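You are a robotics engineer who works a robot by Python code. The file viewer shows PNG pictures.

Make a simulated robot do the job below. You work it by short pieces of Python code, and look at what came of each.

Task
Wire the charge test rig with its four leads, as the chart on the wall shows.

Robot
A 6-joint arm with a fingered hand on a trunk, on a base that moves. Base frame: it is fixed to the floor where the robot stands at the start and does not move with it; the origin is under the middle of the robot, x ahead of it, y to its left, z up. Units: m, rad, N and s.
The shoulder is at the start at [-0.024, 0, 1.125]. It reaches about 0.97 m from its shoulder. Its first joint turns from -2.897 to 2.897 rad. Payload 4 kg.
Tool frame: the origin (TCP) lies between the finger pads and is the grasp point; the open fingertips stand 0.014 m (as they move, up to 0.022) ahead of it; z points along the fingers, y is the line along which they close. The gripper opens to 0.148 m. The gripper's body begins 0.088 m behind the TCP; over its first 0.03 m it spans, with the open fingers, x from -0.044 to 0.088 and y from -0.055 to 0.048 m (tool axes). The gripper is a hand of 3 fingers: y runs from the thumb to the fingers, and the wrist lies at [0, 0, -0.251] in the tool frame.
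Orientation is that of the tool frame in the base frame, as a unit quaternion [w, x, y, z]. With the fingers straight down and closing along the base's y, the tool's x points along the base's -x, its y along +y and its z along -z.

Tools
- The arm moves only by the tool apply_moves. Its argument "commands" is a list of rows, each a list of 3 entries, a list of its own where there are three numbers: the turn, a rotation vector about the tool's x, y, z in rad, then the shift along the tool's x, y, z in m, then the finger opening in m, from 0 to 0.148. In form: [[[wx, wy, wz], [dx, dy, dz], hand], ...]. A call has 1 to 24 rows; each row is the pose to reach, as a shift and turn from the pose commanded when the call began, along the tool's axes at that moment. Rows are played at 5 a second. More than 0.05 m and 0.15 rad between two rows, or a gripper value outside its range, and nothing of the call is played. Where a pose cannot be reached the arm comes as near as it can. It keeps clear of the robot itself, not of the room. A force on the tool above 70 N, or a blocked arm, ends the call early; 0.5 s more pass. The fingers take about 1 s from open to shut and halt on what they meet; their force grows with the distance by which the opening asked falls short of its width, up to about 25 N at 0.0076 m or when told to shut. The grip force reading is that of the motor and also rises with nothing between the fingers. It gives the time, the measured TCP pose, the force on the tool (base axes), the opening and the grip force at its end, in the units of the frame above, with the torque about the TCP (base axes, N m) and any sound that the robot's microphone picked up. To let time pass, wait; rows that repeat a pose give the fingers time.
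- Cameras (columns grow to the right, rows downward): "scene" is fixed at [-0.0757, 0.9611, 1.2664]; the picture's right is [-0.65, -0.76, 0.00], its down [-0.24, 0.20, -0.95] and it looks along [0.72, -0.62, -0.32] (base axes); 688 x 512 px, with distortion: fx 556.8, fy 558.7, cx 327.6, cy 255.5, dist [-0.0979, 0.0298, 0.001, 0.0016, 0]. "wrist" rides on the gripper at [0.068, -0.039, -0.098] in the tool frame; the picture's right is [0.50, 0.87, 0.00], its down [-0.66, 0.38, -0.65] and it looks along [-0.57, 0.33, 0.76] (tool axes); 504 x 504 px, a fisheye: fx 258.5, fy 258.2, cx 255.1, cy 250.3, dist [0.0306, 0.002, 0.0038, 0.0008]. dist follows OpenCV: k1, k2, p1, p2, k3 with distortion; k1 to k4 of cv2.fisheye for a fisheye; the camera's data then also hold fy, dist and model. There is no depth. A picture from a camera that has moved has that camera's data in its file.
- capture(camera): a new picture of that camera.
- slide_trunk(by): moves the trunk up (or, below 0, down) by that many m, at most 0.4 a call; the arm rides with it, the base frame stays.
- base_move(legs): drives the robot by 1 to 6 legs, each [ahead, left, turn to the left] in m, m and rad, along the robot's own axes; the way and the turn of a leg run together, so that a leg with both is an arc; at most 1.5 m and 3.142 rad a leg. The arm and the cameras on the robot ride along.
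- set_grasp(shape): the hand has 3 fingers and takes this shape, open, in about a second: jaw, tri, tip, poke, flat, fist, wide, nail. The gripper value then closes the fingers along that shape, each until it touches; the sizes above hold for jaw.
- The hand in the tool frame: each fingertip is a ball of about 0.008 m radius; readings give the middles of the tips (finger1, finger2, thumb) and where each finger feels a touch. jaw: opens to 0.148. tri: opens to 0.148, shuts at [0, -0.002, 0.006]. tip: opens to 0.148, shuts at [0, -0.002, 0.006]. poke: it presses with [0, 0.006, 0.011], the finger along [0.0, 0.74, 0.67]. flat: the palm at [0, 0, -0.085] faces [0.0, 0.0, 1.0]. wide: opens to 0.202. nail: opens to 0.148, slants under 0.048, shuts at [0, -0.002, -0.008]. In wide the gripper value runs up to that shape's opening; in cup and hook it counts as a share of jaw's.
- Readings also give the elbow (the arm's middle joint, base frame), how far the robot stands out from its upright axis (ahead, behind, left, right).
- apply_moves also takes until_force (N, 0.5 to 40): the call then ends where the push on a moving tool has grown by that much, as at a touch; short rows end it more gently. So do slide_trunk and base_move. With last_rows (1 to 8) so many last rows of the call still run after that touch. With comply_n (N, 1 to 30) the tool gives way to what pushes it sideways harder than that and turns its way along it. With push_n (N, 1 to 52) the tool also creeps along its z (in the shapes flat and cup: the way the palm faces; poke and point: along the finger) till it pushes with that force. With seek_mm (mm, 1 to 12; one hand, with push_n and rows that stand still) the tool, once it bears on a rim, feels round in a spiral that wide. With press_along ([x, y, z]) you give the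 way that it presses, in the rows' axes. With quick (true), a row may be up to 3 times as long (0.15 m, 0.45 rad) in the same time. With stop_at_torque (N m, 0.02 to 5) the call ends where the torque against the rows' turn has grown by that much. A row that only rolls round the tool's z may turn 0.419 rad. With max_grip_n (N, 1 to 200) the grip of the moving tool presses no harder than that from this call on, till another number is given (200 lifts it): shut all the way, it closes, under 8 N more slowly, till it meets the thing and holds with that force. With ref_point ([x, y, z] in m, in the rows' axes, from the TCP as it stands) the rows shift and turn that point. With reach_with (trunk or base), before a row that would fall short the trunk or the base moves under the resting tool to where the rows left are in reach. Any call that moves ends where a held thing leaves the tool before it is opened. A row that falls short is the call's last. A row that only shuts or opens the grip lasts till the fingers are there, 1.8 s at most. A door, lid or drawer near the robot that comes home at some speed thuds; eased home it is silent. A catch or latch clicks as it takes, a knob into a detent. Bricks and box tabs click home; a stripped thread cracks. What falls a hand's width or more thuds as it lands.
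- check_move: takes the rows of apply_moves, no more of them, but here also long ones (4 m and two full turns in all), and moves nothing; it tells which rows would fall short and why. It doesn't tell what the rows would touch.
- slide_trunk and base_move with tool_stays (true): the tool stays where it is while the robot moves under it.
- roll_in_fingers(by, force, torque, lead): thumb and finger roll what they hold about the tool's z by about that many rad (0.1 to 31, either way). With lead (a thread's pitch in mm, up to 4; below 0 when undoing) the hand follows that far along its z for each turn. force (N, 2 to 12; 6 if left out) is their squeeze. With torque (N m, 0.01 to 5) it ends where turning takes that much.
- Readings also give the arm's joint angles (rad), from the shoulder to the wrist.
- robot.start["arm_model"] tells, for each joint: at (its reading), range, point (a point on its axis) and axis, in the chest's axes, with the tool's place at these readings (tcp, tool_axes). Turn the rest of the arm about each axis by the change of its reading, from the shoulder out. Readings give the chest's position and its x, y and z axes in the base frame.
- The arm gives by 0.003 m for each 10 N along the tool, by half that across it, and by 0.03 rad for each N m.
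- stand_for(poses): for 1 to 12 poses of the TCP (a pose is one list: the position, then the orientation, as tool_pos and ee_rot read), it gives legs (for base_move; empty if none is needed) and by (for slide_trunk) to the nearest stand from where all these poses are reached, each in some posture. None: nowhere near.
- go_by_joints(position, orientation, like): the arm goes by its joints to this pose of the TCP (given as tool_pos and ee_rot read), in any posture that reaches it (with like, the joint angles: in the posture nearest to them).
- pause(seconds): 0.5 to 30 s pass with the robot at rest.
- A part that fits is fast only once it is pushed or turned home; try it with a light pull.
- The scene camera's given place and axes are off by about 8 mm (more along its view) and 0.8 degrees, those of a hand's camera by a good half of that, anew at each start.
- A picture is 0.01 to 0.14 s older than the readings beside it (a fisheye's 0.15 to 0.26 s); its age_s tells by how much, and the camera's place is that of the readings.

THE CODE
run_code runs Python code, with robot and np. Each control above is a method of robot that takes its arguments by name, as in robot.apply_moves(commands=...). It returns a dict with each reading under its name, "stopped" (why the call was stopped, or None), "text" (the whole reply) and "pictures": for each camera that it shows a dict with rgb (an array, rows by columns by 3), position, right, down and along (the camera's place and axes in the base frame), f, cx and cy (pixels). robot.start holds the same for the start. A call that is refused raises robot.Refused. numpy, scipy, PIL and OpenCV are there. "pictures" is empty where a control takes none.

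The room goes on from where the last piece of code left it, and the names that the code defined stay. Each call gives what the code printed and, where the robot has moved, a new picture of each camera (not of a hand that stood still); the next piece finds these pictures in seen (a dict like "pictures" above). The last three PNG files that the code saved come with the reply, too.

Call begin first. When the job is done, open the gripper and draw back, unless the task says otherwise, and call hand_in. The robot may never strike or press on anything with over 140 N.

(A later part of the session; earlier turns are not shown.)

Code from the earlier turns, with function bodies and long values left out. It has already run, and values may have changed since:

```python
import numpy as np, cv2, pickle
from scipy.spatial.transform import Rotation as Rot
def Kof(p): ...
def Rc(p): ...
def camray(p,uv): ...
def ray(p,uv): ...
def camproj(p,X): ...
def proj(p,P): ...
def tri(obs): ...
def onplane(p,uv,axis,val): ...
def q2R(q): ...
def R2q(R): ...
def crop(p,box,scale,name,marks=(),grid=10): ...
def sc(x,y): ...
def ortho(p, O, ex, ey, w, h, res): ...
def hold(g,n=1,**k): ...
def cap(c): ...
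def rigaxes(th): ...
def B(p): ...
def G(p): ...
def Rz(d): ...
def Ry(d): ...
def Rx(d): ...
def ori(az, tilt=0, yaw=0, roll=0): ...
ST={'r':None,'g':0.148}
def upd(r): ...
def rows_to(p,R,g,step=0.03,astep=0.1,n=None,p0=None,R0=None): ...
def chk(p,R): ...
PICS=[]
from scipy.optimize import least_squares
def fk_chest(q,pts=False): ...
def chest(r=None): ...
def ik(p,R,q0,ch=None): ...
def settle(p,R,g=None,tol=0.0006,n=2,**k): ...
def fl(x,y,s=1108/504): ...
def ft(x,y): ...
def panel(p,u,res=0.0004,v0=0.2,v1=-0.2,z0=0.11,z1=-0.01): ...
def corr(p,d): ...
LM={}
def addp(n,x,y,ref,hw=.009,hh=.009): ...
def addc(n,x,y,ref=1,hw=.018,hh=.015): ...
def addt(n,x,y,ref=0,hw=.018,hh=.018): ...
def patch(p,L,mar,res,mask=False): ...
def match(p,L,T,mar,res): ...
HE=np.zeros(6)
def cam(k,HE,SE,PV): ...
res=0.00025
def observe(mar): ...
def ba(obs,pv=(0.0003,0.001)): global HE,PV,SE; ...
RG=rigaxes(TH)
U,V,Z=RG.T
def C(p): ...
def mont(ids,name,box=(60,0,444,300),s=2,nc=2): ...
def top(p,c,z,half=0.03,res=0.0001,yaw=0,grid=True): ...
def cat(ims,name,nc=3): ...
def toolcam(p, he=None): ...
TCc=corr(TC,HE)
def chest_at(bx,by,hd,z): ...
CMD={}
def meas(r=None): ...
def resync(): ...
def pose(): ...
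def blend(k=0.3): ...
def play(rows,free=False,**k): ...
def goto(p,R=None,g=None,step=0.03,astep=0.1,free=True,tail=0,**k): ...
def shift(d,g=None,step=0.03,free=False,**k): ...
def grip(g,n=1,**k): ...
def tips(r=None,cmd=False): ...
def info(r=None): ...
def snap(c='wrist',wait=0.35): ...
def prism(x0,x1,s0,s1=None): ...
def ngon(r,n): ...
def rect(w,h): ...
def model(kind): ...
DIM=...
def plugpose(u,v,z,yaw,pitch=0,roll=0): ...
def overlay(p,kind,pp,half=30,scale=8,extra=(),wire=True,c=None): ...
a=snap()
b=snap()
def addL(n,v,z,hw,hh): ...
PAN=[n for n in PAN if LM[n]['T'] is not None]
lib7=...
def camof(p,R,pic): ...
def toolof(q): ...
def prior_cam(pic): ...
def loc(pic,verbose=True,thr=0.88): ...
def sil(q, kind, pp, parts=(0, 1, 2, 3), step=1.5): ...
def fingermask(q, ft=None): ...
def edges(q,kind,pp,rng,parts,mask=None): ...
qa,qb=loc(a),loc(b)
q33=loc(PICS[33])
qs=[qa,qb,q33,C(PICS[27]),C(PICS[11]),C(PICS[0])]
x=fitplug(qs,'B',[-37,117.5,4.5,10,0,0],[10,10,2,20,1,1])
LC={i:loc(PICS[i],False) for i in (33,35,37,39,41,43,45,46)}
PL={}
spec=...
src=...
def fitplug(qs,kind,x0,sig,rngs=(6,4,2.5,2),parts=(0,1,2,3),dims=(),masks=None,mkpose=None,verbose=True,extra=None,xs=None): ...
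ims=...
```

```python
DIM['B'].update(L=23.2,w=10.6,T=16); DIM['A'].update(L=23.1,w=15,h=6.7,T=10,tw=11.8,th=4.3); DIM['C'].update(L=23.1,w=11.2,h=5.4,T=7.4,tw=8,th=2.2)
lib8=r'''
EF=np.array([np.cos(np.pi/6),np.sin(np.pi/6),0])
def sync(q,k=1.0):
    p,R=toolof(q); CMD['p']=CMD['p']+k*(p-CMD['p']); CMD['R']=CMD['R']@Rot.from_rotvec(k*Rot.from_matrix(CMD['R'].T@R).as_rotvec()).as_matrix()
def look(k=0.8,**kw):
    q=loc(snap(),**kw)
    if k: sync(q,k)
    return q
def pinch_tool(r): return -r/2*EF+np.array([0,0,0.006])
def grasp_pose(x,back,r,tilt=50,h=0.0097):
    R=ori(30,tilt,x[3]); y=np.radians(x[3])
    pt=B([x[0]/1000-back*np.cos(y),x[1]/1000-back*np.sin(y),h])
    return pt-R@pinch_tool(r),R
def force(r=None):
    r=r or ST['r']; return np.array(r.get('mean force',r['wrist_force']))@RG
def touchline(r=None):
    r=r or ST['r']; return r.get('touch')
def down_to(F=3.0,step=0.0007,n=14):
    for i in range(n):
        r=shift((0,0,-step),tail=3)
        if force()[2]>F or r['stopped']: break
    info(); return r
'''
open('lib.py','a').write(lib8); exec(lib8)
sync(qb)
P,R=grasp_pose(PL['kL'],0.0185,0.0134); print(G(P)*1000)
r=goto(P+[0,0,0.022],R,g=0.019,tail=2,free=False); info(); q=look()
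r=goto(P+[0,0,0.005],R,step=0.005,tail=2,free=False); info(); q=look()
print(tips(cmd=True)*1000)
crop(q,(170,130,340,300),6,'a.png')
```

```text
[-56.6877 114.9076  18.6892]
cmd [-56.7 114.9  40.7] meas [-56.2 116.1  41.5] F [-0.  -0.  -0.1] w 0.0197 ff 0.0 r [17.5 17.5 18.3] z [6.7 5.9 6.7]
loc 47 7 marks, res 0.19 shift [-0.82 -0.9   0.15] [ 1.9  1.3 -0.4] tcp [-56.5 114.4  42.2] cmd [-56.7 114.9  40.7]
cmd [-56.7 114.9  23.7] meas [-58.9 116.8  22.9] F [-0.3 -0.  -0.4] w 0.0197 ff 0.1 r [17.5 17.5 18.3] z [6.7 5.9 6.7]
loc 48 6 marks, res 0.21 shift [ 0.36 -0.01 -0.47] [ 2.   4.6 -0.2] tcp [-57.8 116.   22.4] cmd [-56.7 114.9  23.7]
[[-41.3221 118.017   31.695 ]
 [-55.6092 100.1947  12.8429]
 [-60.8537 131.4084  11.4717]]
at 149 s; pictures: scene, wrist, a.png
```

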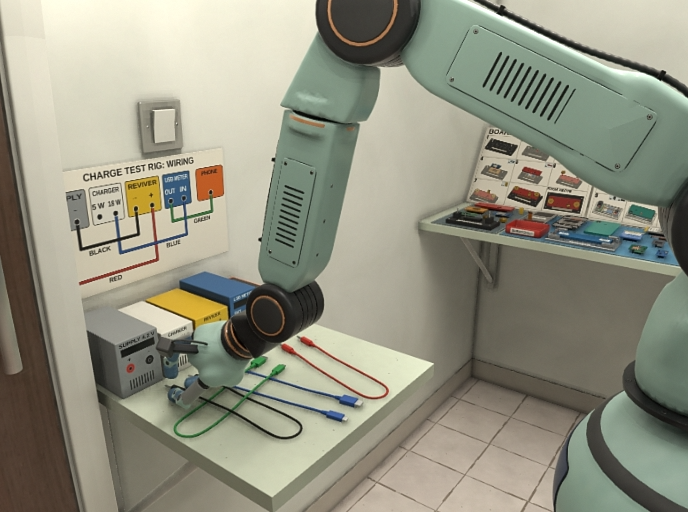

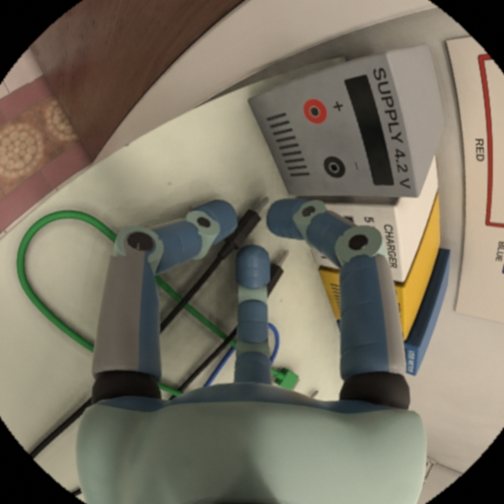

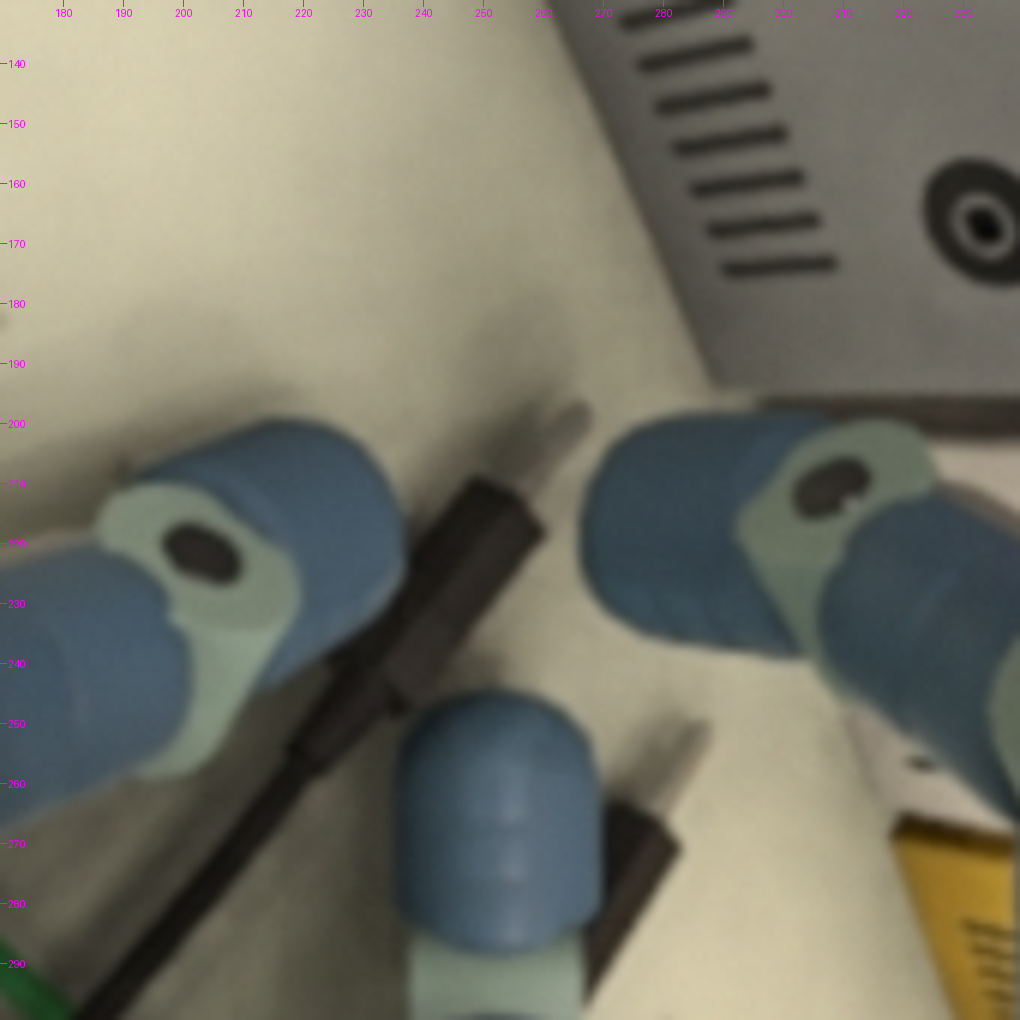

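```python
r=goto(P+[0,0,0.003],R,g=0.014,tail=3,free=False); info()
down_to(3.0); q=look(k=0); print(tips(cmd=True)*1000)
r=grip(0.0,5,max_grip_n=12); info(); q2=look(k=0)
a1=crop(q,(190,160,320,290),5,None); a2=crop(q2,(190,160,320,290),5,None); cat([np.array(a1),np.array(a2)],'a.png',2)
```

```text
STOPPED stopped in row 4: the held thing left the tool; the commanded pose is now the measured one
cmd [-57.3 116.4  21.8] meas [-57.3 116.4  21.8] F [ 0.2 -0.3  0.1] w 0.0136 ff 0.0 r [15.4 15.3 15.1] z [5.3 6.2 5.7]
    stopped in row 4: the held thing left the tool; the commanded pose is now the measured one
cmd [-57.3 116.4  17.6] meas [-58.  116.8  18.4] F [ 0.6 -0.1  5. ] w 0.0132 ff 0.2 r [15.4 15.3 13.4] z [5.3 6.2 6.3]
    touch: [-, -, [-0.0048, -0.0161, 0.0151]]
loc 49 8 marks, res 0.23 shift [-0.35 -0.51 -0.02] [ 0.4  1.2 -0.9] tcp [-57.6 115.7  19. ] cmd [-57.3 116.4  17.6]
[[-43.5837 118.7452  25.9298]
 [-55.3086 103.1238   7.9933]
 [-59.0232 127.3869   7.7848]]
cmd [-57.3 116.4  17.6] meas [-57.1 116.7  17.6] F [-0.4  0.5  2.8] w 0.0039 ff 11.6 r [ 3.3 11.2 10.3] z [3.4 5.  5.6]
    touch: [-, [-0.0058, 0.0019, 0.0068], [-0.0018, -0.0047, 0.0065]]
loc 50 13 marks, res 0.21 shift [-0.13  0.06  0.06] [1.1 0.9 0.2] tcp [-57.7 115.7  17.5] cmd [-57.3 116.4  17.6]
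at 158 s; pictures: scene, wrist, a.png
```

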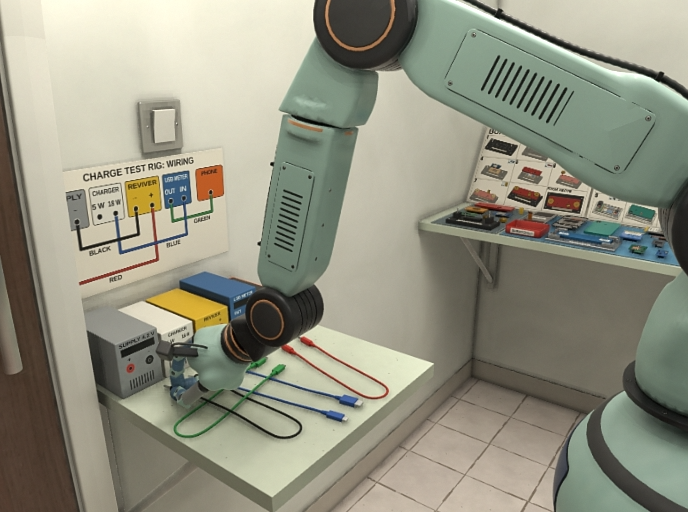

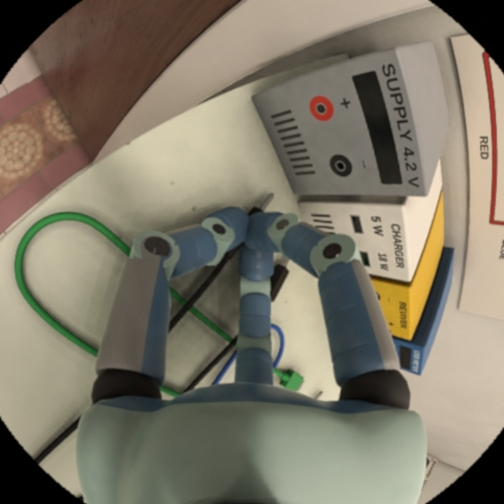

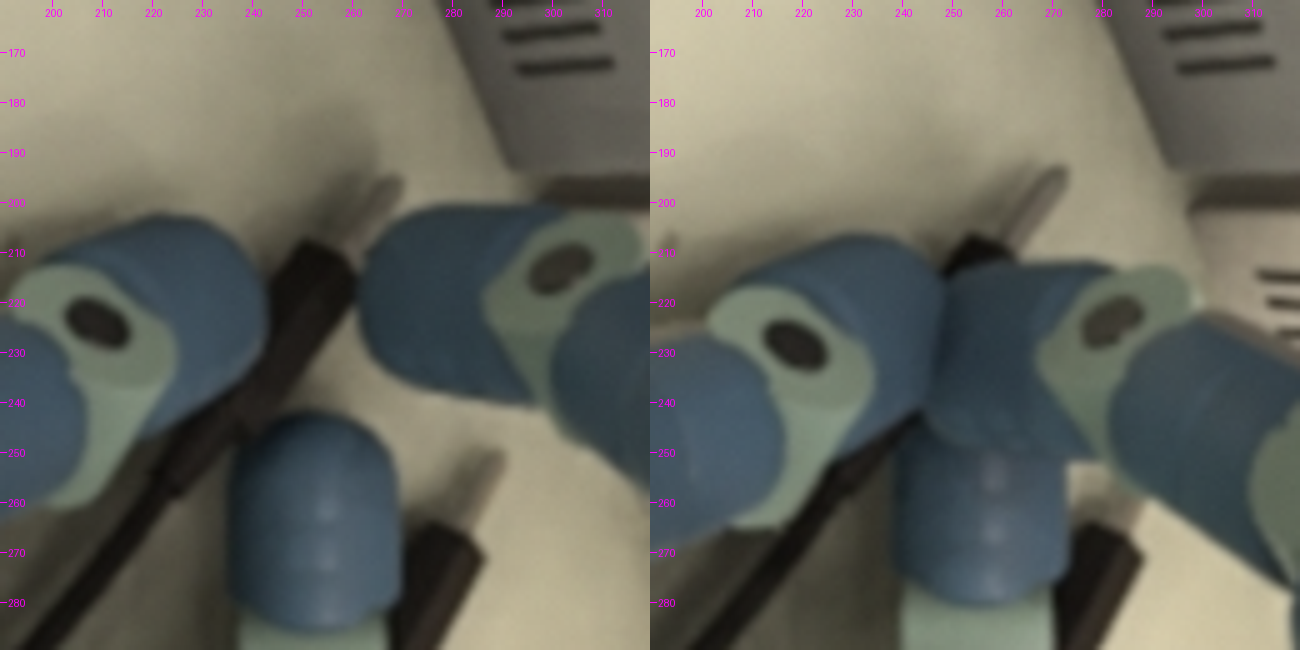

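```python
r=shift((0,0,0.008),step=0.002,tail=2); info(); q3=look(k=0.8)
if not r['stopped']:
    r=shift((0,0,0.025),step=0.005,tail=2); info()
q4=look(k=0.8); s=snap('scene',0)
cat([np.array(crop(q,(190,160,320,290),5,None)) for q in (q3,q4)]+[np.array(crop(s,(135,320,200,385),10,None))],'a.png',3)
print(r['text'])
```

```text
STOPPED stopped in row 7: the held thing left the tool; the commanded pose is now the measured one
cmd [-59.1 114.7  24.2] meas [-59.1 114.7  24.2] F [-0.5  0.1 -0.1] w 0.0 ff 12.2 r [5.3 7.3 7.4] z [6.  6.8 7.7]
    stopped in row 7: the held thing left the tool; the commanded pose is now the measured one
loc 51 12 marks, res 0.20 shift [0.31 0.63 0.47] [ 2.1  0.6 -1.3] tcp [-57.8 115.   25.4] cmd [-59.1 114.7  24.2]
loc 52 12 marks, res 0.20 shift [0.32 0.63 0.46] [ 2.1  0.6 -1.3] tcp [-57.8 115.   25.4] cmd [-58.1 114.9  25.2]
t: 159.8
tool_pos: [0.6285, 0.6544, 0.8442]
ee_rot: [0.037, 0.82, 0.387, 0.421]
wrist_force: [0.4, -0.2, 1.1]
mean force: [-0.47, 0.05, -0.11]
moment: [-0.04, -0.01, 0.0]
gripper_width: 0.0
finger_force: 12.2
shape: tri
fingertips: [[0.0045, 0.0028, 0.006], [-0.0068, 0.0027, 0.0068], [0.0001, -0.0074, 0.0077]]
joint angles: [-0.246, 0.899, 0.0, 1.934, 0.127, -0.653, 0.979]
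elbow: [0.3472, 0.5358, 1.3366]
joints allow a turn about the tool's z of: [1.92, -3.84]
trunk travel left (down, up): [-0.306, 0.01]
robot x, y, heading: [0.0591, 0.3993, 0.196]
stands out: [0.63, 0.26, 0.39, 0.26]
chest position: [0.0163, 0.393, 1.1631]
chest axes: [[0.978, 0.1894, -0.0877], [-0.1902, 0.9818, 0.0], [0.0861, 0.0167, 0.9962]]
stopped in row 7: the held thing left the tool; the commanded pose is now the measured one
at 160 s; pictures: scene, wrist, a.png
```

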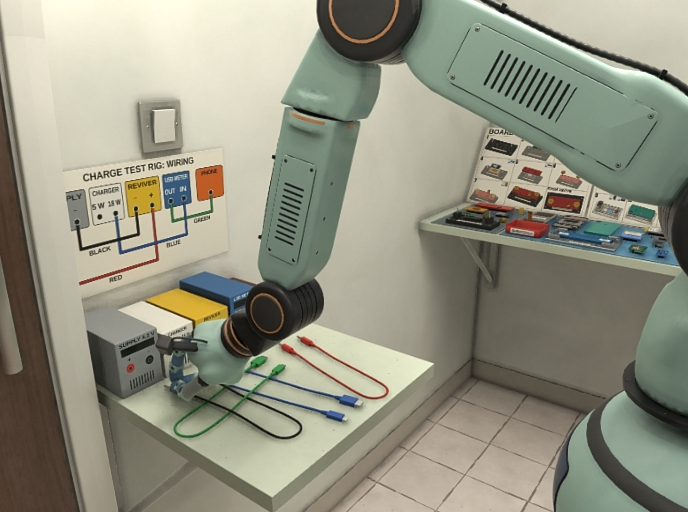

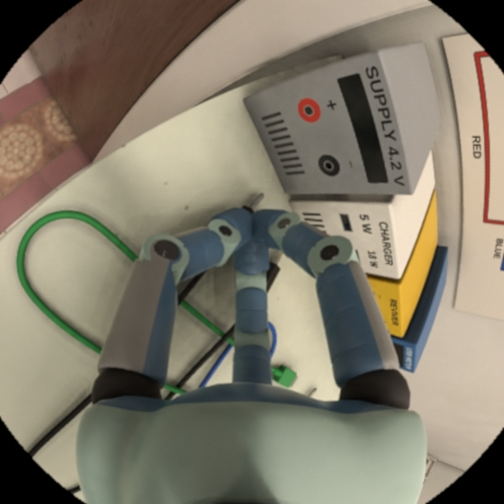

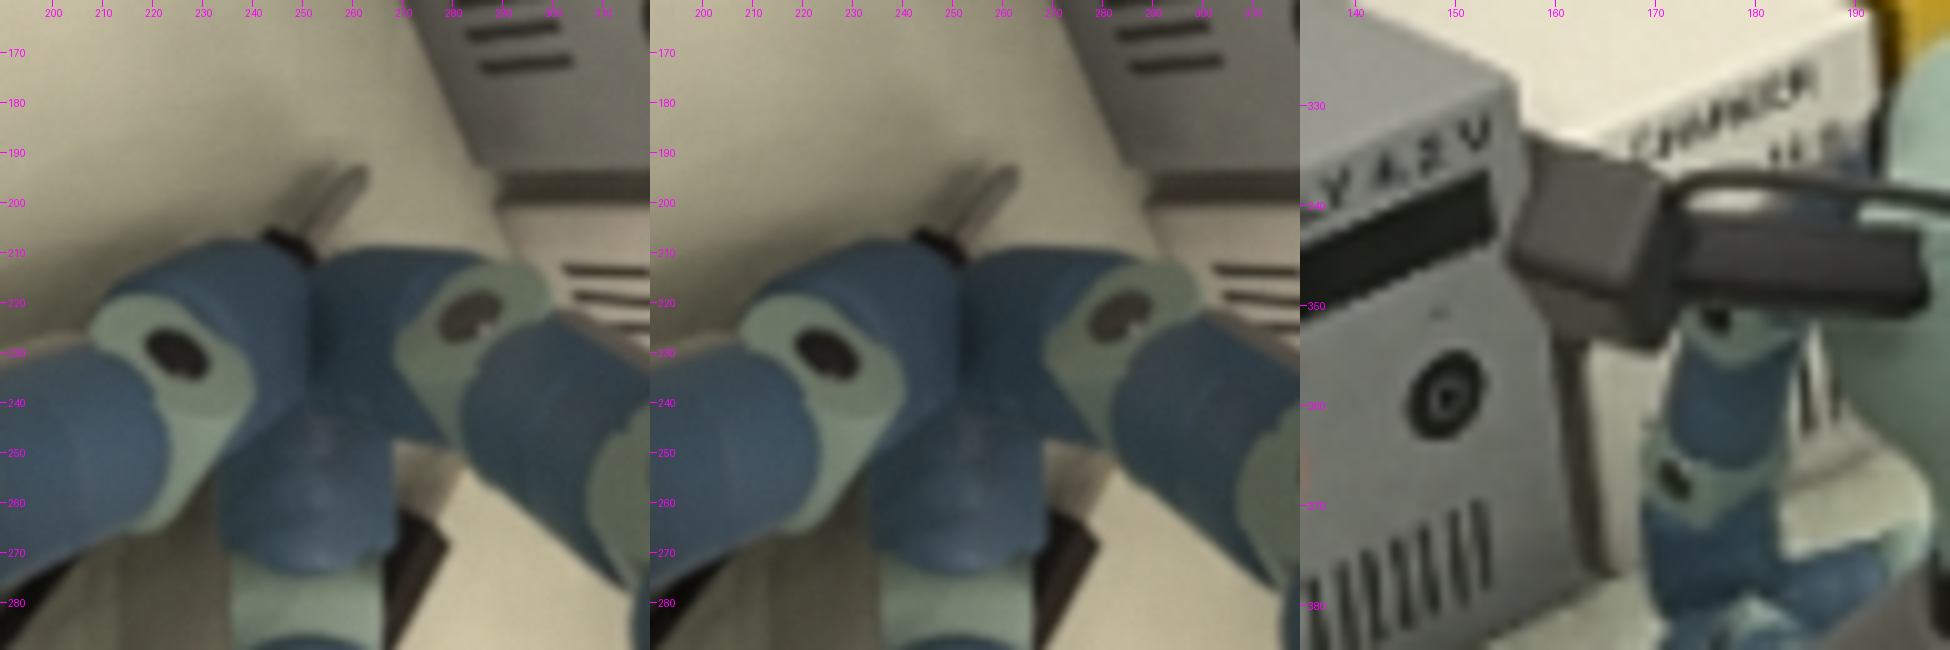

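```python
print(ST['r'].keys())
r=shift((0,0,0.05),g=0.0,free=True); r=grip(0.016,3)
r=goto(B((-0.19,-0.16,0.07)),ori(30,50))
def probe(P,R,g,z0,F=4.0,n=22):
    r=goto(B((P[0],P[1],z0+0.02)),R,g=g,tail=2); r=goto(B((P[0],P[1],z0)),R,g=g,step=0.01,tail=2)
    for i in range(n):
        r=shift((0,0,-0.001),tail=3); f=force()
        t=[l for l in r['text'].split('\n') if l.startswith('touch')]
        if t or f[2]>1: print(round(G(CMD['p'])[2]*1000,1),round(G(r['tool_pos'])[2]*1000,1),f.round(1),(tips(cmd=True)[:,2]*1000).round(1),(np.array(r['fingertips'])*1000).round(1).tolist(),t)
        if f[2]>F or r['stopped']: break
    return r
r=probe((-0.19,-0.16),ori(30,50,0,4),0.014,0.025,F=8); r=shift((0,0,0.02),free=True); print()
r=probe((-0.19,-0.16),ori(30,60,0,0),0.014,0.025,F=12); q=snap(); s=snap('scene',0); r=shift((0,0,0.04),free=True)
print(r.get('touch'))
```

```text
dict_keys(['stopped', 'text', 't', 'tool_pos', 'ee_rot', 'wrist_force', 'mean force', 'moment', 'gripper_width', 'finger_force', 'shape', 'fingertips', 'joint angles', 'elbow', "joints allow a turn about the tool's z of", 'trunk travel left (down, up)', 'robot x, y, heading', 'stands out', 'chest position', 'chest axes', 'stopped in row 7', 'pictures'])
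17.8 17.8 [ 0.1 -0.2  0.8] [25.3  8.1  8.9] [[13.0, 7.2, 5.9], [-12.0, 8.0, 6.0], [-0.1, -15.0, 6.2]] ['touch: [-, [-0.0186, 0.0068, 0.0111], -]']
16.8 17.6 [-0.1 -0.6  2.8] [24.3  7.7  7.9] [[13.0, 7.2, 5.9], [-11.7, 7.4, 5.1], [-0.1, -15.0, 6.2]] ['touch: [-, [-0.0186, 0.0066, 0.0113], -]']
15.8 17.9 [-1.  -0.5  4.3] [23.3  6.8  6.9] [[13.0, 7.2, 5.9], [-10.8, 7.6, 6.1], [-0.1, -15.0, 6.2]] ['touch: [-, [-0.0197, 0.006, 0.0103], -]']
14.8 17.6 [-0.6  0.   6.1] [22.3  5.4  5.9] [[13.0, 7.2, 5.9], [-12.0, 7.4, 5.2], [-0.1, -15.0, 6.2]] ['touch: [-, [-0.0189, 0.0059, 0.0115], -]']
13.8 17.5 [-1.   1.2  9.3] [21.3  3.2  5.8] [[13.0, 7.2, 5.9], [-12.0, 6.7, 6.8], [0.0, -14.0, 5.4]] ['touch: [-, [-0.0199, 0.0062, 0.0101], [-0.0058, -0.0156, 0.0151]]']

17.2 18.2 [0.1 0.1 2. ] [27.1  7.6  7.7] [[13.0, 7.2, 5.9], [-13.3, 7.7, 6.0], [0.3, -15.0, 6.4]] ['touch: [-, [-0.0341, 0.012, -0.0031], [-0.0061, -0.0152, 0.0143]]']
16.2 18.1 [ 0.  -0.4  3.5] [26.1  7.5  6.9] [[13.0, 7.2, 5.9], [-12.2, 6.9, 5.1], [-0.2, -14.0, 6.1]] ['touch: [-, [-0.0329, 0.0124, -0.004], [-0.0049, -0.015, 0.0147]]']
15.2 18.3 [ 0.1 -0.2  6.9] [25.1  6.5  5.9] [[13.0, 7.2, 5.9], [-12.2, 6.9, 5.1], [-0.2, -14.0, 6.1]] ['touch: [-, [-0.0332, 0.0124, -0.0043], [-0.0055, -0.0157, 0.0157]]']
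14.2 18.3 [-0.7  1.7 10. ] [24.1  5.5  4.9] [[13.0, 7.2, 5.9], [-12.2, 6.9, 5.1], [0.0, -14.8, 5.8]] ['touch: [-, [-0.0328, 0.0118, -0.0044], [-0.0054, -0.0162, 0.015]]']
13.2 18.4 [-1.9  1.3 11.9] [23.1  4.4  4. ] [[13.0, 7.2, 5.9], [-12.8, 8.1, 5.5], [0.1, -15.0, 5.5]] ['touch: [-, [-0.0344, 0.0112, -0.0038], [-0.005, -0.0155, 0.0151]]']
12.2 17.9 [-2.   1.  15.4] [22.1  3.6  3.1] [[13.0, 7.2, 5.9], [-11.7, 8.1, 6.7], [-0.4, -14.0, 5.5]] ['touch: [-, [-0.0338, 0.0126, -0.0044], [-0.0042, -0.0148, 0.0153]]']
None
at 194 s; pictures: scene, wrist
```

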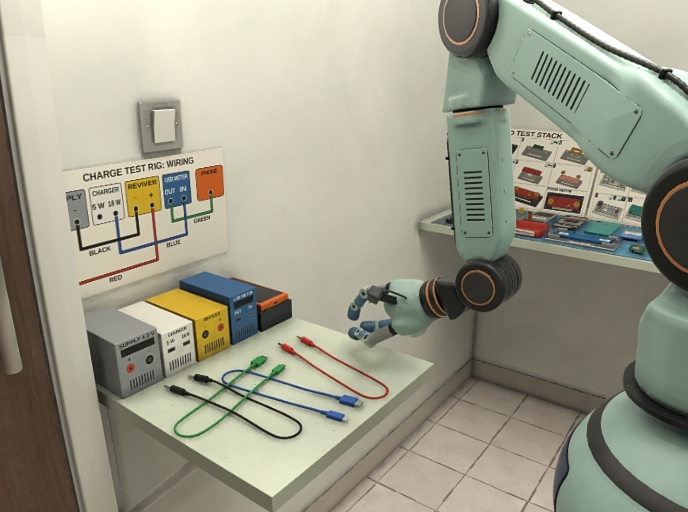

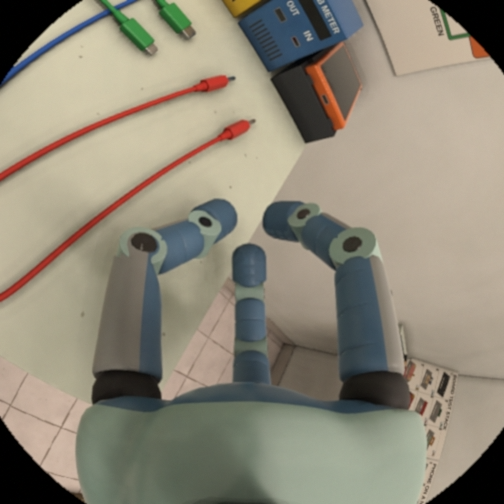

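```python
r=shift((0,0,0.05),free=True)
P=B((-0.17,-0.155,0.11)); R=ori(30,0)
q,e=ik(P,R,[0,0.6,0,1.9,0,0.6,1.0]); print(q,e)
r=upd(robot.go_by_joints(position=list(map(float,P)),orientation=R2q(R),like=list(map(float,q)))); CMD['p'],CMD['R']=P,R; info(); print(r['joint angles'])
upd(robot.set_grasp(shape='nail')); r=grip(0.02,4); info()
r=probe((-0.17,-0.155),R,0.02,0.010,F=8); q=snap(); s=snap('scene',0); r=shift((0,0,0.03),free=True)
cat([np.array(crop(q,(150,170,350,330),4,None)),np.array(crop(s,(300,300,400,380),8,None))],'a.png',2)
```

```text
[0.249  0.6265 0.     1.7184 0.0331 0.7121 0.7634] 3.838697587424537e-13
cmd [-170. -155.  110.] meas [-169.5 -153.7  110.5] F [-0.6 -0.2 -0.2] w 0.0143 ff 0.1 r [14.9 15.6 14. ] z [5.9 5.7 6.4]
[0.248, 0.628, 0.0, 1.712, 0.03, 0.717, 0.768]
cmd [-170. -155.  110.] meas [-169.6 -154.1  110.2] F [-0.   0.1  0. ] w 0.0191 ff 0.0 r [18.1 17.  17.4] z [-8.1 -8.5 -8.1]
-1.2 0.5 [0.1 0.2 1.7] [6.9 7.  6.9] [[15.6, 9.1, -8.1], [-14.8, 9.6, -8.2], [0.3, -17.4, -8.1]] ['touch: [[0.0153, 0.0089, 0.0006], -, [0.0, -0.0181, -0.0003]]']
-2.2 -0.6 [0.1 0.1 2.4] [5.9 5.2 5.9] [[15.6, 9.1, -8.1], [-15.8, 9.3, -7.4], [0.3, -17.4, -8.1]] ['touch: [[0.0144, 0.0096, -0.0022], [-0.0153, 0.0089, -0.0001], [-0.0001, -0.0176, 0.0001]]']
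-3.2 -0.4 [-0.2  0.   5.8] [4.9 3.8 4.9] [[15.6, 9.1, -8.1], [-15.1, 9.3, -7.0], [0.3, -17.4, -8.1]] ['touch: [[0.0154, 0.0076, -0.0002], [-0.0141, 0.0074, -0.0001], [0.0001, -0.017, -0.0006]]']
-4.2 -0.7 [ 0.2 -0.8 10. ] [3.9 2.8 3.9] [[15.6, 9.1, -8.1], [-15.1, 9.3, -7.0], [0.3, -17.4, -8.1]] ['touch: [[0.0154, 0.0081, -0.0006], [-0.0146, 0.0079, -0.001], [0.0003, -0.0156, -0.0016]]']
at 217 s; pictures: scene, wrist, a.png
```

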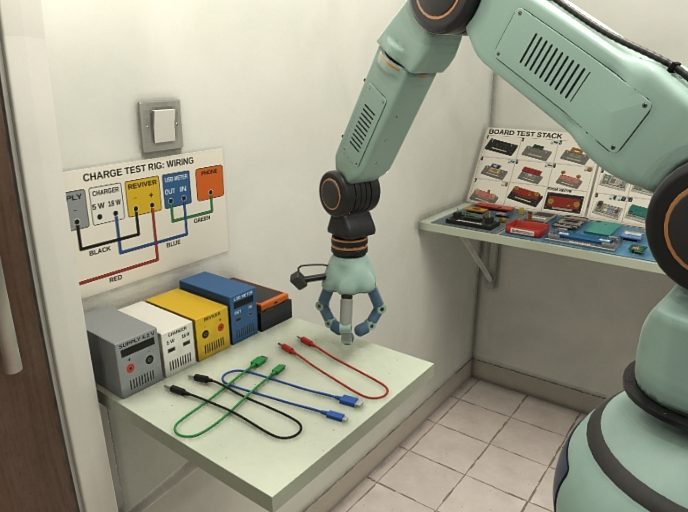

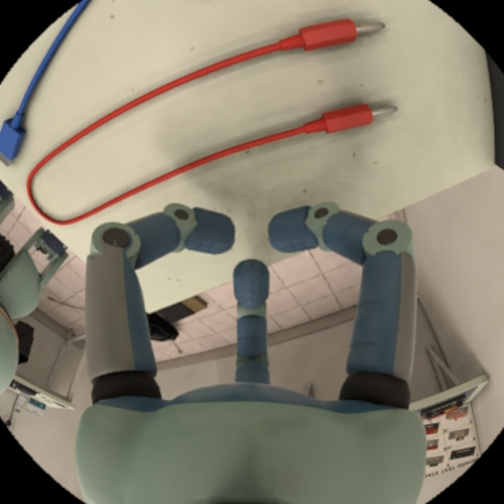

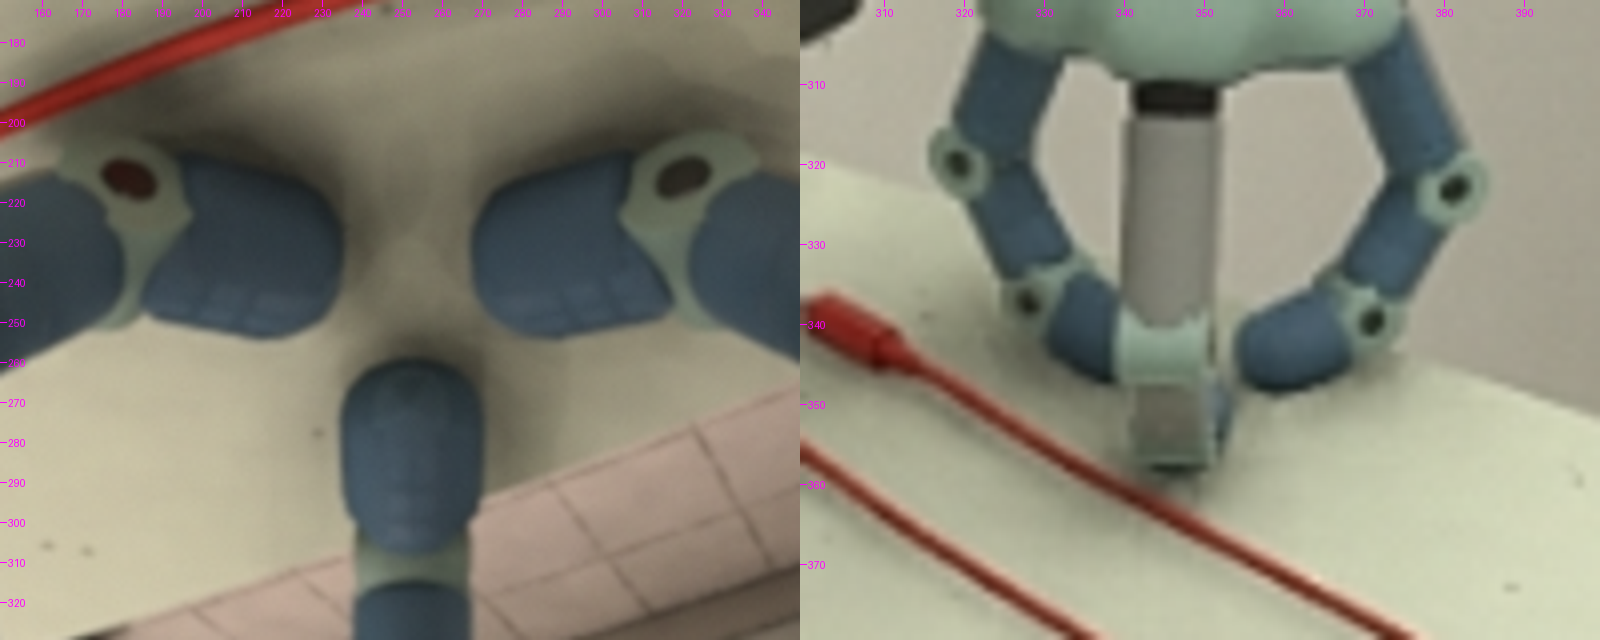

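```python
x=PL['rR']; y=np.radians(x[3]); c=np.array([x[0]-11.6*np.cos(y),x[1]-11.6*np.sin(y)])/1000
R=ori(0,0,x[3]); print((R.T@RG).T)   # tool axes in the rig frame
side=RG.T@R[:,1]
P=B([c[0],c[1],0.0])+R[:,1]*0.0038
r=goto(P+[0,0,0.04],R,g=0.028,tail=2); q=look(); r=goto(P+[0,0,0.012],R,tail=2,free=False); q=look()
r=goto(P+[0,0,0.002],R,step=0.003,tail=2,free=False); info(); q1=look(k=0)
down_to(2.5); 
r=grip(0.0,4,max_grip_n=5); info(); q2=look(k=0)
r=shift((0,0,0.012),step=0.004,tail=3); info(); q3=look(k=0); s=snap('scene',0)
cat([np.array(crop(q,(180,170,330,320),4,None)) for q in (q1,q2,q3)]+[np.array(crop(s,(280,310,340,370),10,None))],'a.png',2)
```

```text
[[ 0.9799 -0.1997  0.    ]
 [-0.1997 -0.9799  0.    ]
 [ 0.      0.     -1.    ]]
loc 58 0 marks, res 0.00 shift [0. 0. 0.] [0. 0. 0.] tcp [-100.4 -130.7   40.1] cmd [ -99.5 -129.8   39.9]
loc 59 0 marks, res 0.00 shift [0. 0. 0.] [0. 0. 0.] tcp [-100.4 -131.8   12.2] cmd [ -99.2 -130.    12. ]
cmd [ -99.2 -130.     2. ] meas [ -98.6 -129.2    4.8] F [-0.1  0.   3.6] w 0.0276 ff 0.1 r [21.7 22.7 21.4] z [-7.6 -8.  -7.7]
    touch: [-, -, [0.0009, -0.043, -0.0048]]
loc 60 0 marks, res 0.00 shift [0. 0. 0.] [0. 0. 0.] tcp [ -98.6 -129.9    4. ] cmd [ -99.2 -130.     2. ]
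cmd [ -99.2 -130.     1.3] meas [ -98.4 -129.1    4.9] F [-0.6  0.4  6.2] w 0.0275 ff 0.1 r [21.7 22.7 21.4] z [-7.6 -8.  -7.7]
    touch: [-, -, [0.0001, -0.0423, -0.0061]]
cmd [ -99.2 -130.     1.3] meas [ -97.2 -127.7    3.2] F [-0.2 -0.5  5.3] w 0.012 ff 5.1 r [13.2 11.7 14. ] z [-8.4 -9.8 -8.7]
    touch: [[0.0086, 0.0019, -0.0021], [-0.0086, 0.0, -0.0025], [-0.0019, -0.0086, -0.0037]]
loc 61 0 marks, res 0.00 shift [0. 0. 0.] [0. 0. 0.] tcp [ -97.4 -128.9    3. ] cmd [ -99.2 -130.     1.3]
cmd [ -99.2 -130.    13.3] meas [ -97.5 -126.4   14.2] F [-0.4  0.3 -0.2] w 0.0126 ff 3.6 r [12.8 12.8 14. ] z [-8.9 -9.  -8.7]
    touch: [[0.0082, -0.0005, -0.0041], [-0.011, -0.0003, -0.0027], [-0.0027, -0.0081, -0.0046]]
loc 62 0 marks, res 0.00 shift [0. 0. 0.] [0. 0. 0.] tcp [ -97.1 -127.8   13.1] cmd [ -99.2 -130.    13.3]
at 226 s; pictures: scene, wrist, a.png
```

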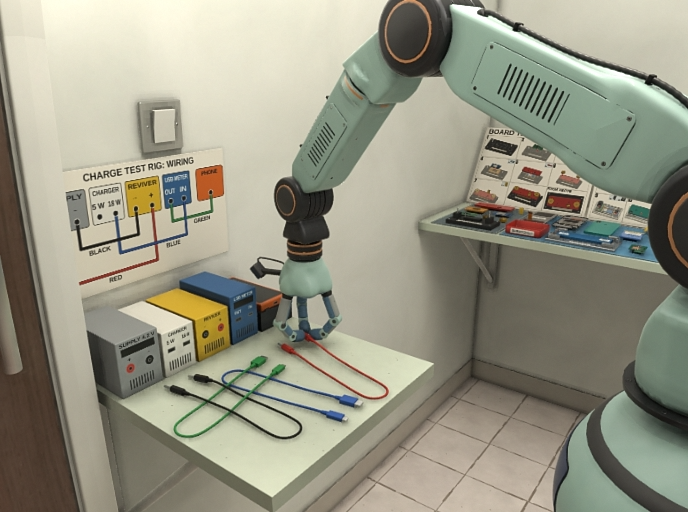

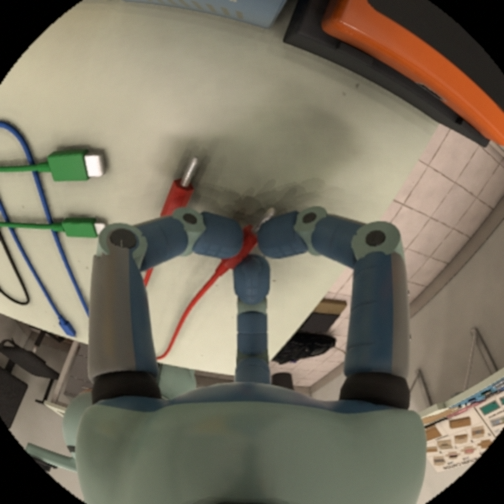

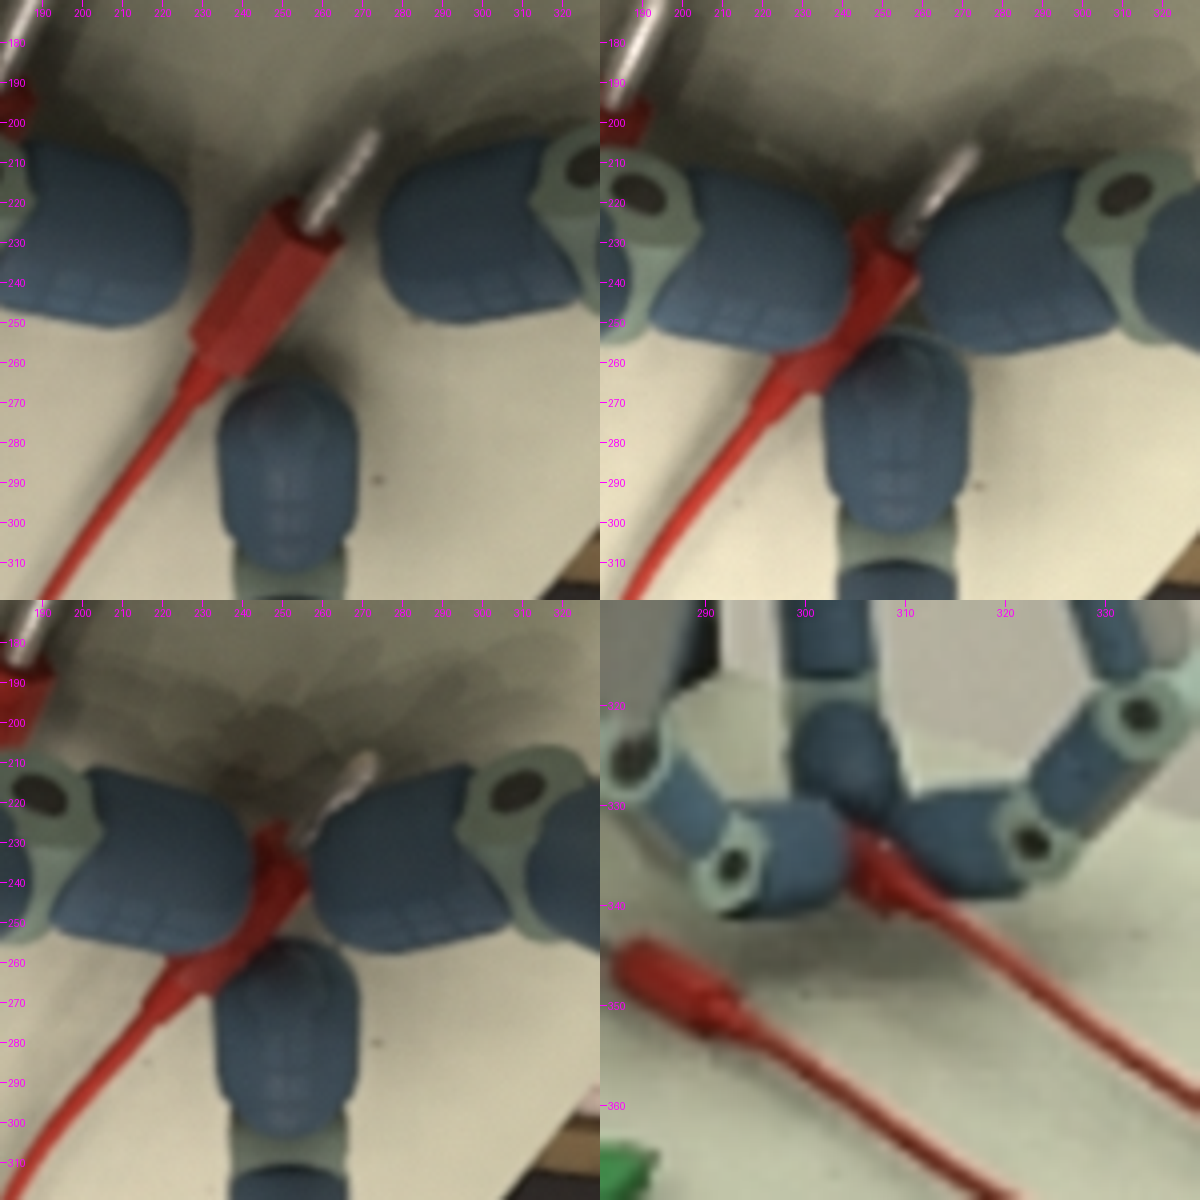

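```python
r=shift((0,-0.02,0),step=0.005,tail=1); 
r=shift((0,0,-0.008),step=0.002,tail=2); info()
down_to(1.0,0.001,8)
r=grip(0.024,3); info()
r=shift((0,0,0.04),step=0.01,free=True); 
r=goto(B((-0.13,-0.13,0.12)),ori(30,0)); a=snap()
upd(robot.set_grasp(shape='tri')); r=grip(0.018,3)
P=B((-0.15,-0.12,0.12)); R=ori(30,50,-10)
q,e=ik(P,R,[0,0.6,0,1.9,0,-0.6,1.0]); print(q,e)
r=upd(robot.go_by_joints(position=list(map(float,P)),orientation=R2q(R),like=list(map(float,q)))); CMD['p'],CMD['R']=P,R; info()
r=goto(B((-0.13,-0.16,0.05)),R,tail=2); b=look(); a=loc(a)
for n,x0 in (('rL',PL['rL']),('rR',PL['rR']+[2,-19,0,0,0,0])):
    PL[n]=fitplug([a,b],'B',[x0[0],x0[1],4.7,x0[3],0,0],[10,10,.5,20,.3,.3],rngs=(8,6,4,2.5,2))
cat([overlay(q,'B',plugpose(*PL[n]),half=40,scale=5) for n in ('rL','rR') for q in (a,b)],'a.png',4)
```

```text
cmd [ -99.2 -150.     5.3] meas [ -96.6 -148.2    6.1] F [ 0.1 -0.3 -0. ] w 0.0125 ff 3.6 r [12.8 12.8 14. ] z [-8.9 -9.  -8.7]
    touch: [[0.0076, 0.0005, -0.0052], [-0.0096, 0.0003, -0.0035], [-0.0033, -0.0078, -0.0041]]
cmd [ -99.2 -150.     1.3] meas [ -98.2 -148.5    2. ] F [-0.5 -0.3  1.9] w 0.0125 ff 4.2 r [12.8 13.6 12.3] z [-8.9 -7.8 -9.4]
    touch: [[0.0088, 0.0001, -0.0045], [-0.0099, -0.0004, -0.0025], [-0.0028, -0.0073, -0.0035]]
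cmd [ -99.2 -150.     1.3] meas [ -98.  -148.3    1.5] F [ 0.1 -0.1  0.6] w 0.0237 ff 0.0 r [19.6 19.7 20.2] z [-7.4 -7.9 -9.2]
[ 0.1818  0.5593  0.      2.3333 -0.0359 -0.7104  1.0756] 1.5031129513272619e-09
cmd [-150. -120.  120.] meas [-150.7 -119.6  120.2] F [ 0.2 -0.1  0.3] w 0.0182 ff 0.0 r [17.8 17.2 17.2] z [6.2 6.2 5.7]
loc 65 2 marks, res 0.04 shift [-0.72 -0.48 -0.74] [ 0.2  0.7 -0.6] tcp [-130.7 -161.5   48.4] cmd [-129.9 -160.2   49.6]
loc 64 4 marks, res 0.18 shift [-0.05 -0.57 -0.04] [-1.1  0.5 -0.3] tcp [-127.9 -129.7  117.7] cmd [-129.3 -129.4  119.7]
fit [-78.98 -87.43   5.22 -11.4   -0.03   0.  ] n [86, 105] med res px 0.18
fit [ -91.71 -148.05    5.05  -19.73   -0.01   -0.  ] n [73, 94] med res px 0.19
at 244 s; pictures: scene, wrist, a.png
```

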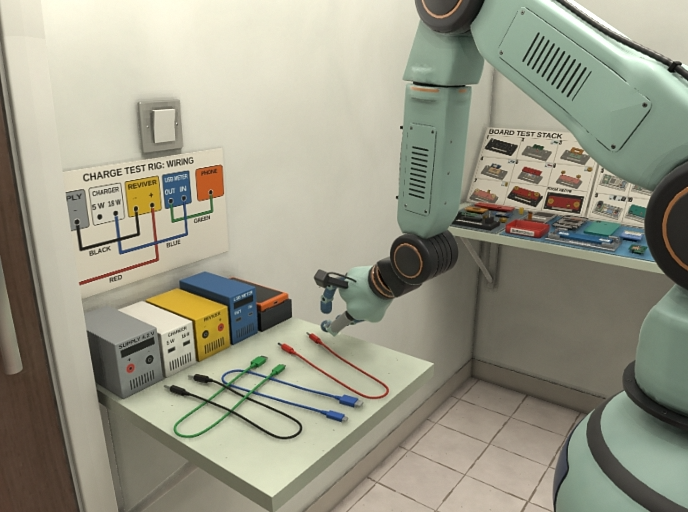

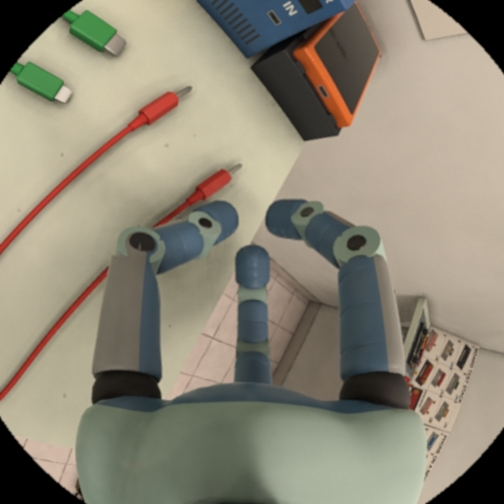

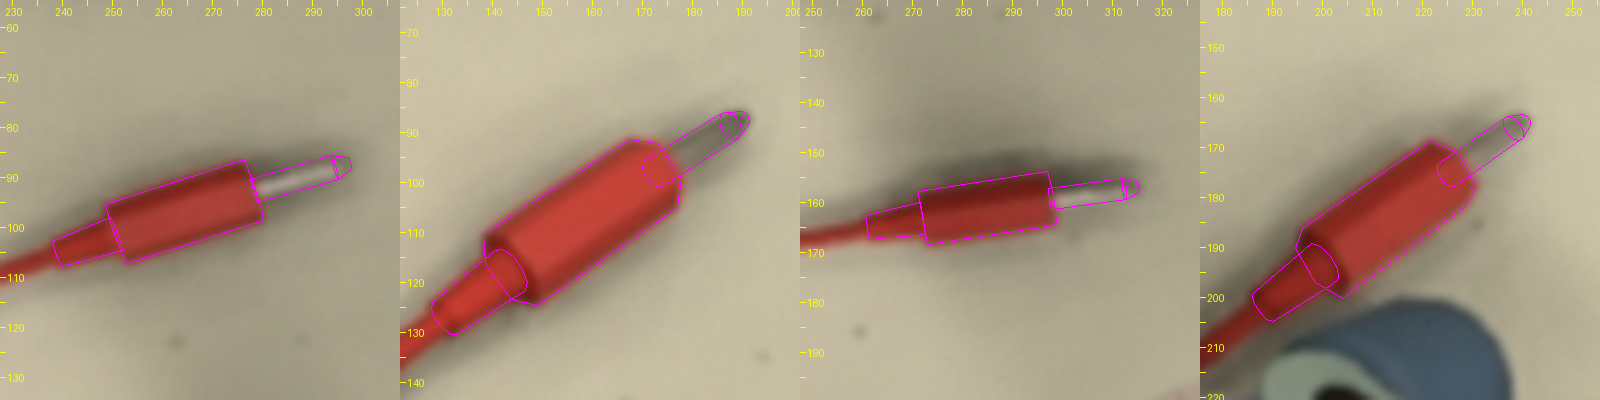

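```python
def grasp_pose(x,back,r,tilt=55,h=0.0086,roll=2):
    R=ori(30,tilt,x[3],roll); y=np.radians(x[3])
    pt=B([x[0]/1000-back*np.cos(y),x[1]/1000-back*np.sin(y),h])
    return pt-R@pinch_tool(r),R
def touches(r=None):
    r=r or ST['r']; t=[l for l in r['text'].split('\n') if l.startswith('touch')]
    if not t: return [None]*3
    return [None if a is None else np.array(a) for a in eval(t[0][6:].replace('-,','None,').replace('-]','None]'))]
def tinfo():
    R=pose()[1]; f=np.array(ST['r']['fingertips'])
    print('   tips',(tips()*1000).round(1).tolist(),'contacts (rig axes, from tip)',[None if t is None else (((t-a)@R.T@RG)*1000).round(1).tolist() for t,a in zip(touches(),f)])
P,R=grasp_pose(PL['rL'],0.0185,0.0135); print(G(P)*1000)
r=goto(P+[0,0,0.03],R,g=0.017,tail=2); q=look()
r=goto(P+[0,0,0.006],R,step=0.006,tail=2,free=False); q=look(); info()
r=goto(P+[0,0,0.001],R,step=0.003,tail=2,free=False); 
down_to(4.0); tinfo(); q1=look(k=0)
r=grip(0.0,4,max_grip_n=5); info(); tinfo(); q2=look(k=0)
r=shift((0,0,0.004),step=0.002,tail=2); info(); tinfo()
if not r['stopped']: r=shift((0,0,0.012),step=0.004,tail=3); info(); tinfo()
q3=look(k=0); s=snap('scene',0)
cat([np.array(crop(q,(180,160,330,310),4,None)) for q in (q1,q2,q3)]+[np.array(crop(s,(260,310,320,370),10,None))],'a.png',2)
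```

```text
[-98.1968 -83.8782  17.5653]
loc 66 12 marks, res 0.11 shift [ 0.62  0.7  -0.25] [-0.   2.1  0.2] tcp [-95.  -84.9  50.6] cmd [-97.5 -84.3  48.5]
loc 67 11 marks, res 0.11 shift [-0.66 -0.27  0.1 ] [ 0.5  1.1 -0.4] tcp [-100.4  -82.2   22. ] cmd [-98.2 -83.9  23.6]
cmd [-100.   -82.5   22.3] meas [-100.   -80.8   21.5] F [ 0.2 -0.1 -0.4] w 0.0166 ff 0.1 r [15.8 16.3 15.9] z [5.7 5.6 5.7]
cmd [-98.2 -83.9  16.5] meas [-98.9 -82.2  17.5] F [-0.2 -0.1  5.3] w 0.0168 ff 0.1 r [15.8 15.6 15.9] z [5.7 6.1 5.7]
    touch: [-, [-0.0215, 0.0066, 0.0115], [-0.0052, -0.0182, 0.0141]]
   tips [[-85.6, -85.1, 27.2], [-100.6, -95.6, 7.7], [-95.9, -68.3, 8.4]] contacts (rig axes, from tip) [None, [-0.7, -2.2, -9.9], [3.4, -1.1, -9.6]]
loc 68 11 marks, res 0.14 shift [-0.99 -0.33  0.24] [ 1.3  1.3 -0.4] tcp [-98.7 -83.8  18.5] cmd [-98.2 -83.9  16.5]
cmd [-98.2 -83.9  16.5] meas [-98.9 -82.4  16.2] F [-0.1  0.2  2.6] w 0.0073 ff 2.7 r [ 3.9 10.7 11.6] z [3.5 6.  4.6]
    touch: [-, [-0.0071, 0.0027, 0.0064], [-0.0026, -0.0069, 0.0059]]
   tips [[-94.0, -84.0, 17.4], [-98.1, -92.5, 9.3], [-96.4, -72.4, 9.2]] contacts (rig axes, from tip) [None, [0.6, 4.1, -0.9], [0.0, -5.5, -0.9]]
loc 69 10 marks, res 0.15 shift [ 0.13 -0.39  0.95] [-0.   0.9 -0.1] tcp [-98.8 -83.7  16.9] cmd [-98.2 -83.9  16.5]
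cmd [-98.2 -83.9  20.5] meas [-98.6 -83.   20. ] F [-0.1  0.   0. ] w 0.0064 ff 2.8 r [ 4.5 10.2 11.6] z [4.4 6.  4.6]
    touch: [-, -, [-0.0028, -0.0068, 0.0068]]
   tips [[-92.4, -83.8, 21.2], [-98.4, -91.6, 11.9], [-96.1, -73.0, 13.0]] contacts (rig axes, from tip) [None, None, [0.7, -5.8, -1.5]]
cmd [-98.2 -83.9  32.5] meas [-98.7 -83.1  31.1] F [-0.1  0.  -0. ] w 0.0053 ff 3.4 r [ 5.2  9.4 10.6] z [4.9 5.7 4.8]
    touch: [-, -, [-0.0018, -0.0061, 0.0065]]
   tips [[-91.7, -83.6, 32.5], [-98.1, -91.5, 24.0], [-95.6, -73.8, 24.8]] contacts (rig axes, from tip) [None, None, [0.5, -5.3, -1.0]]
loc 70 12 marks, res 0.12 shift [ 0.31 -0.35 -0.11] [0.1 2.9 0.5] tcp [-98.9 -84.5  32. ] cmd [-98.2 -83.9  32.5]
at 255 s; pictures: scene, wrist, a.png
```

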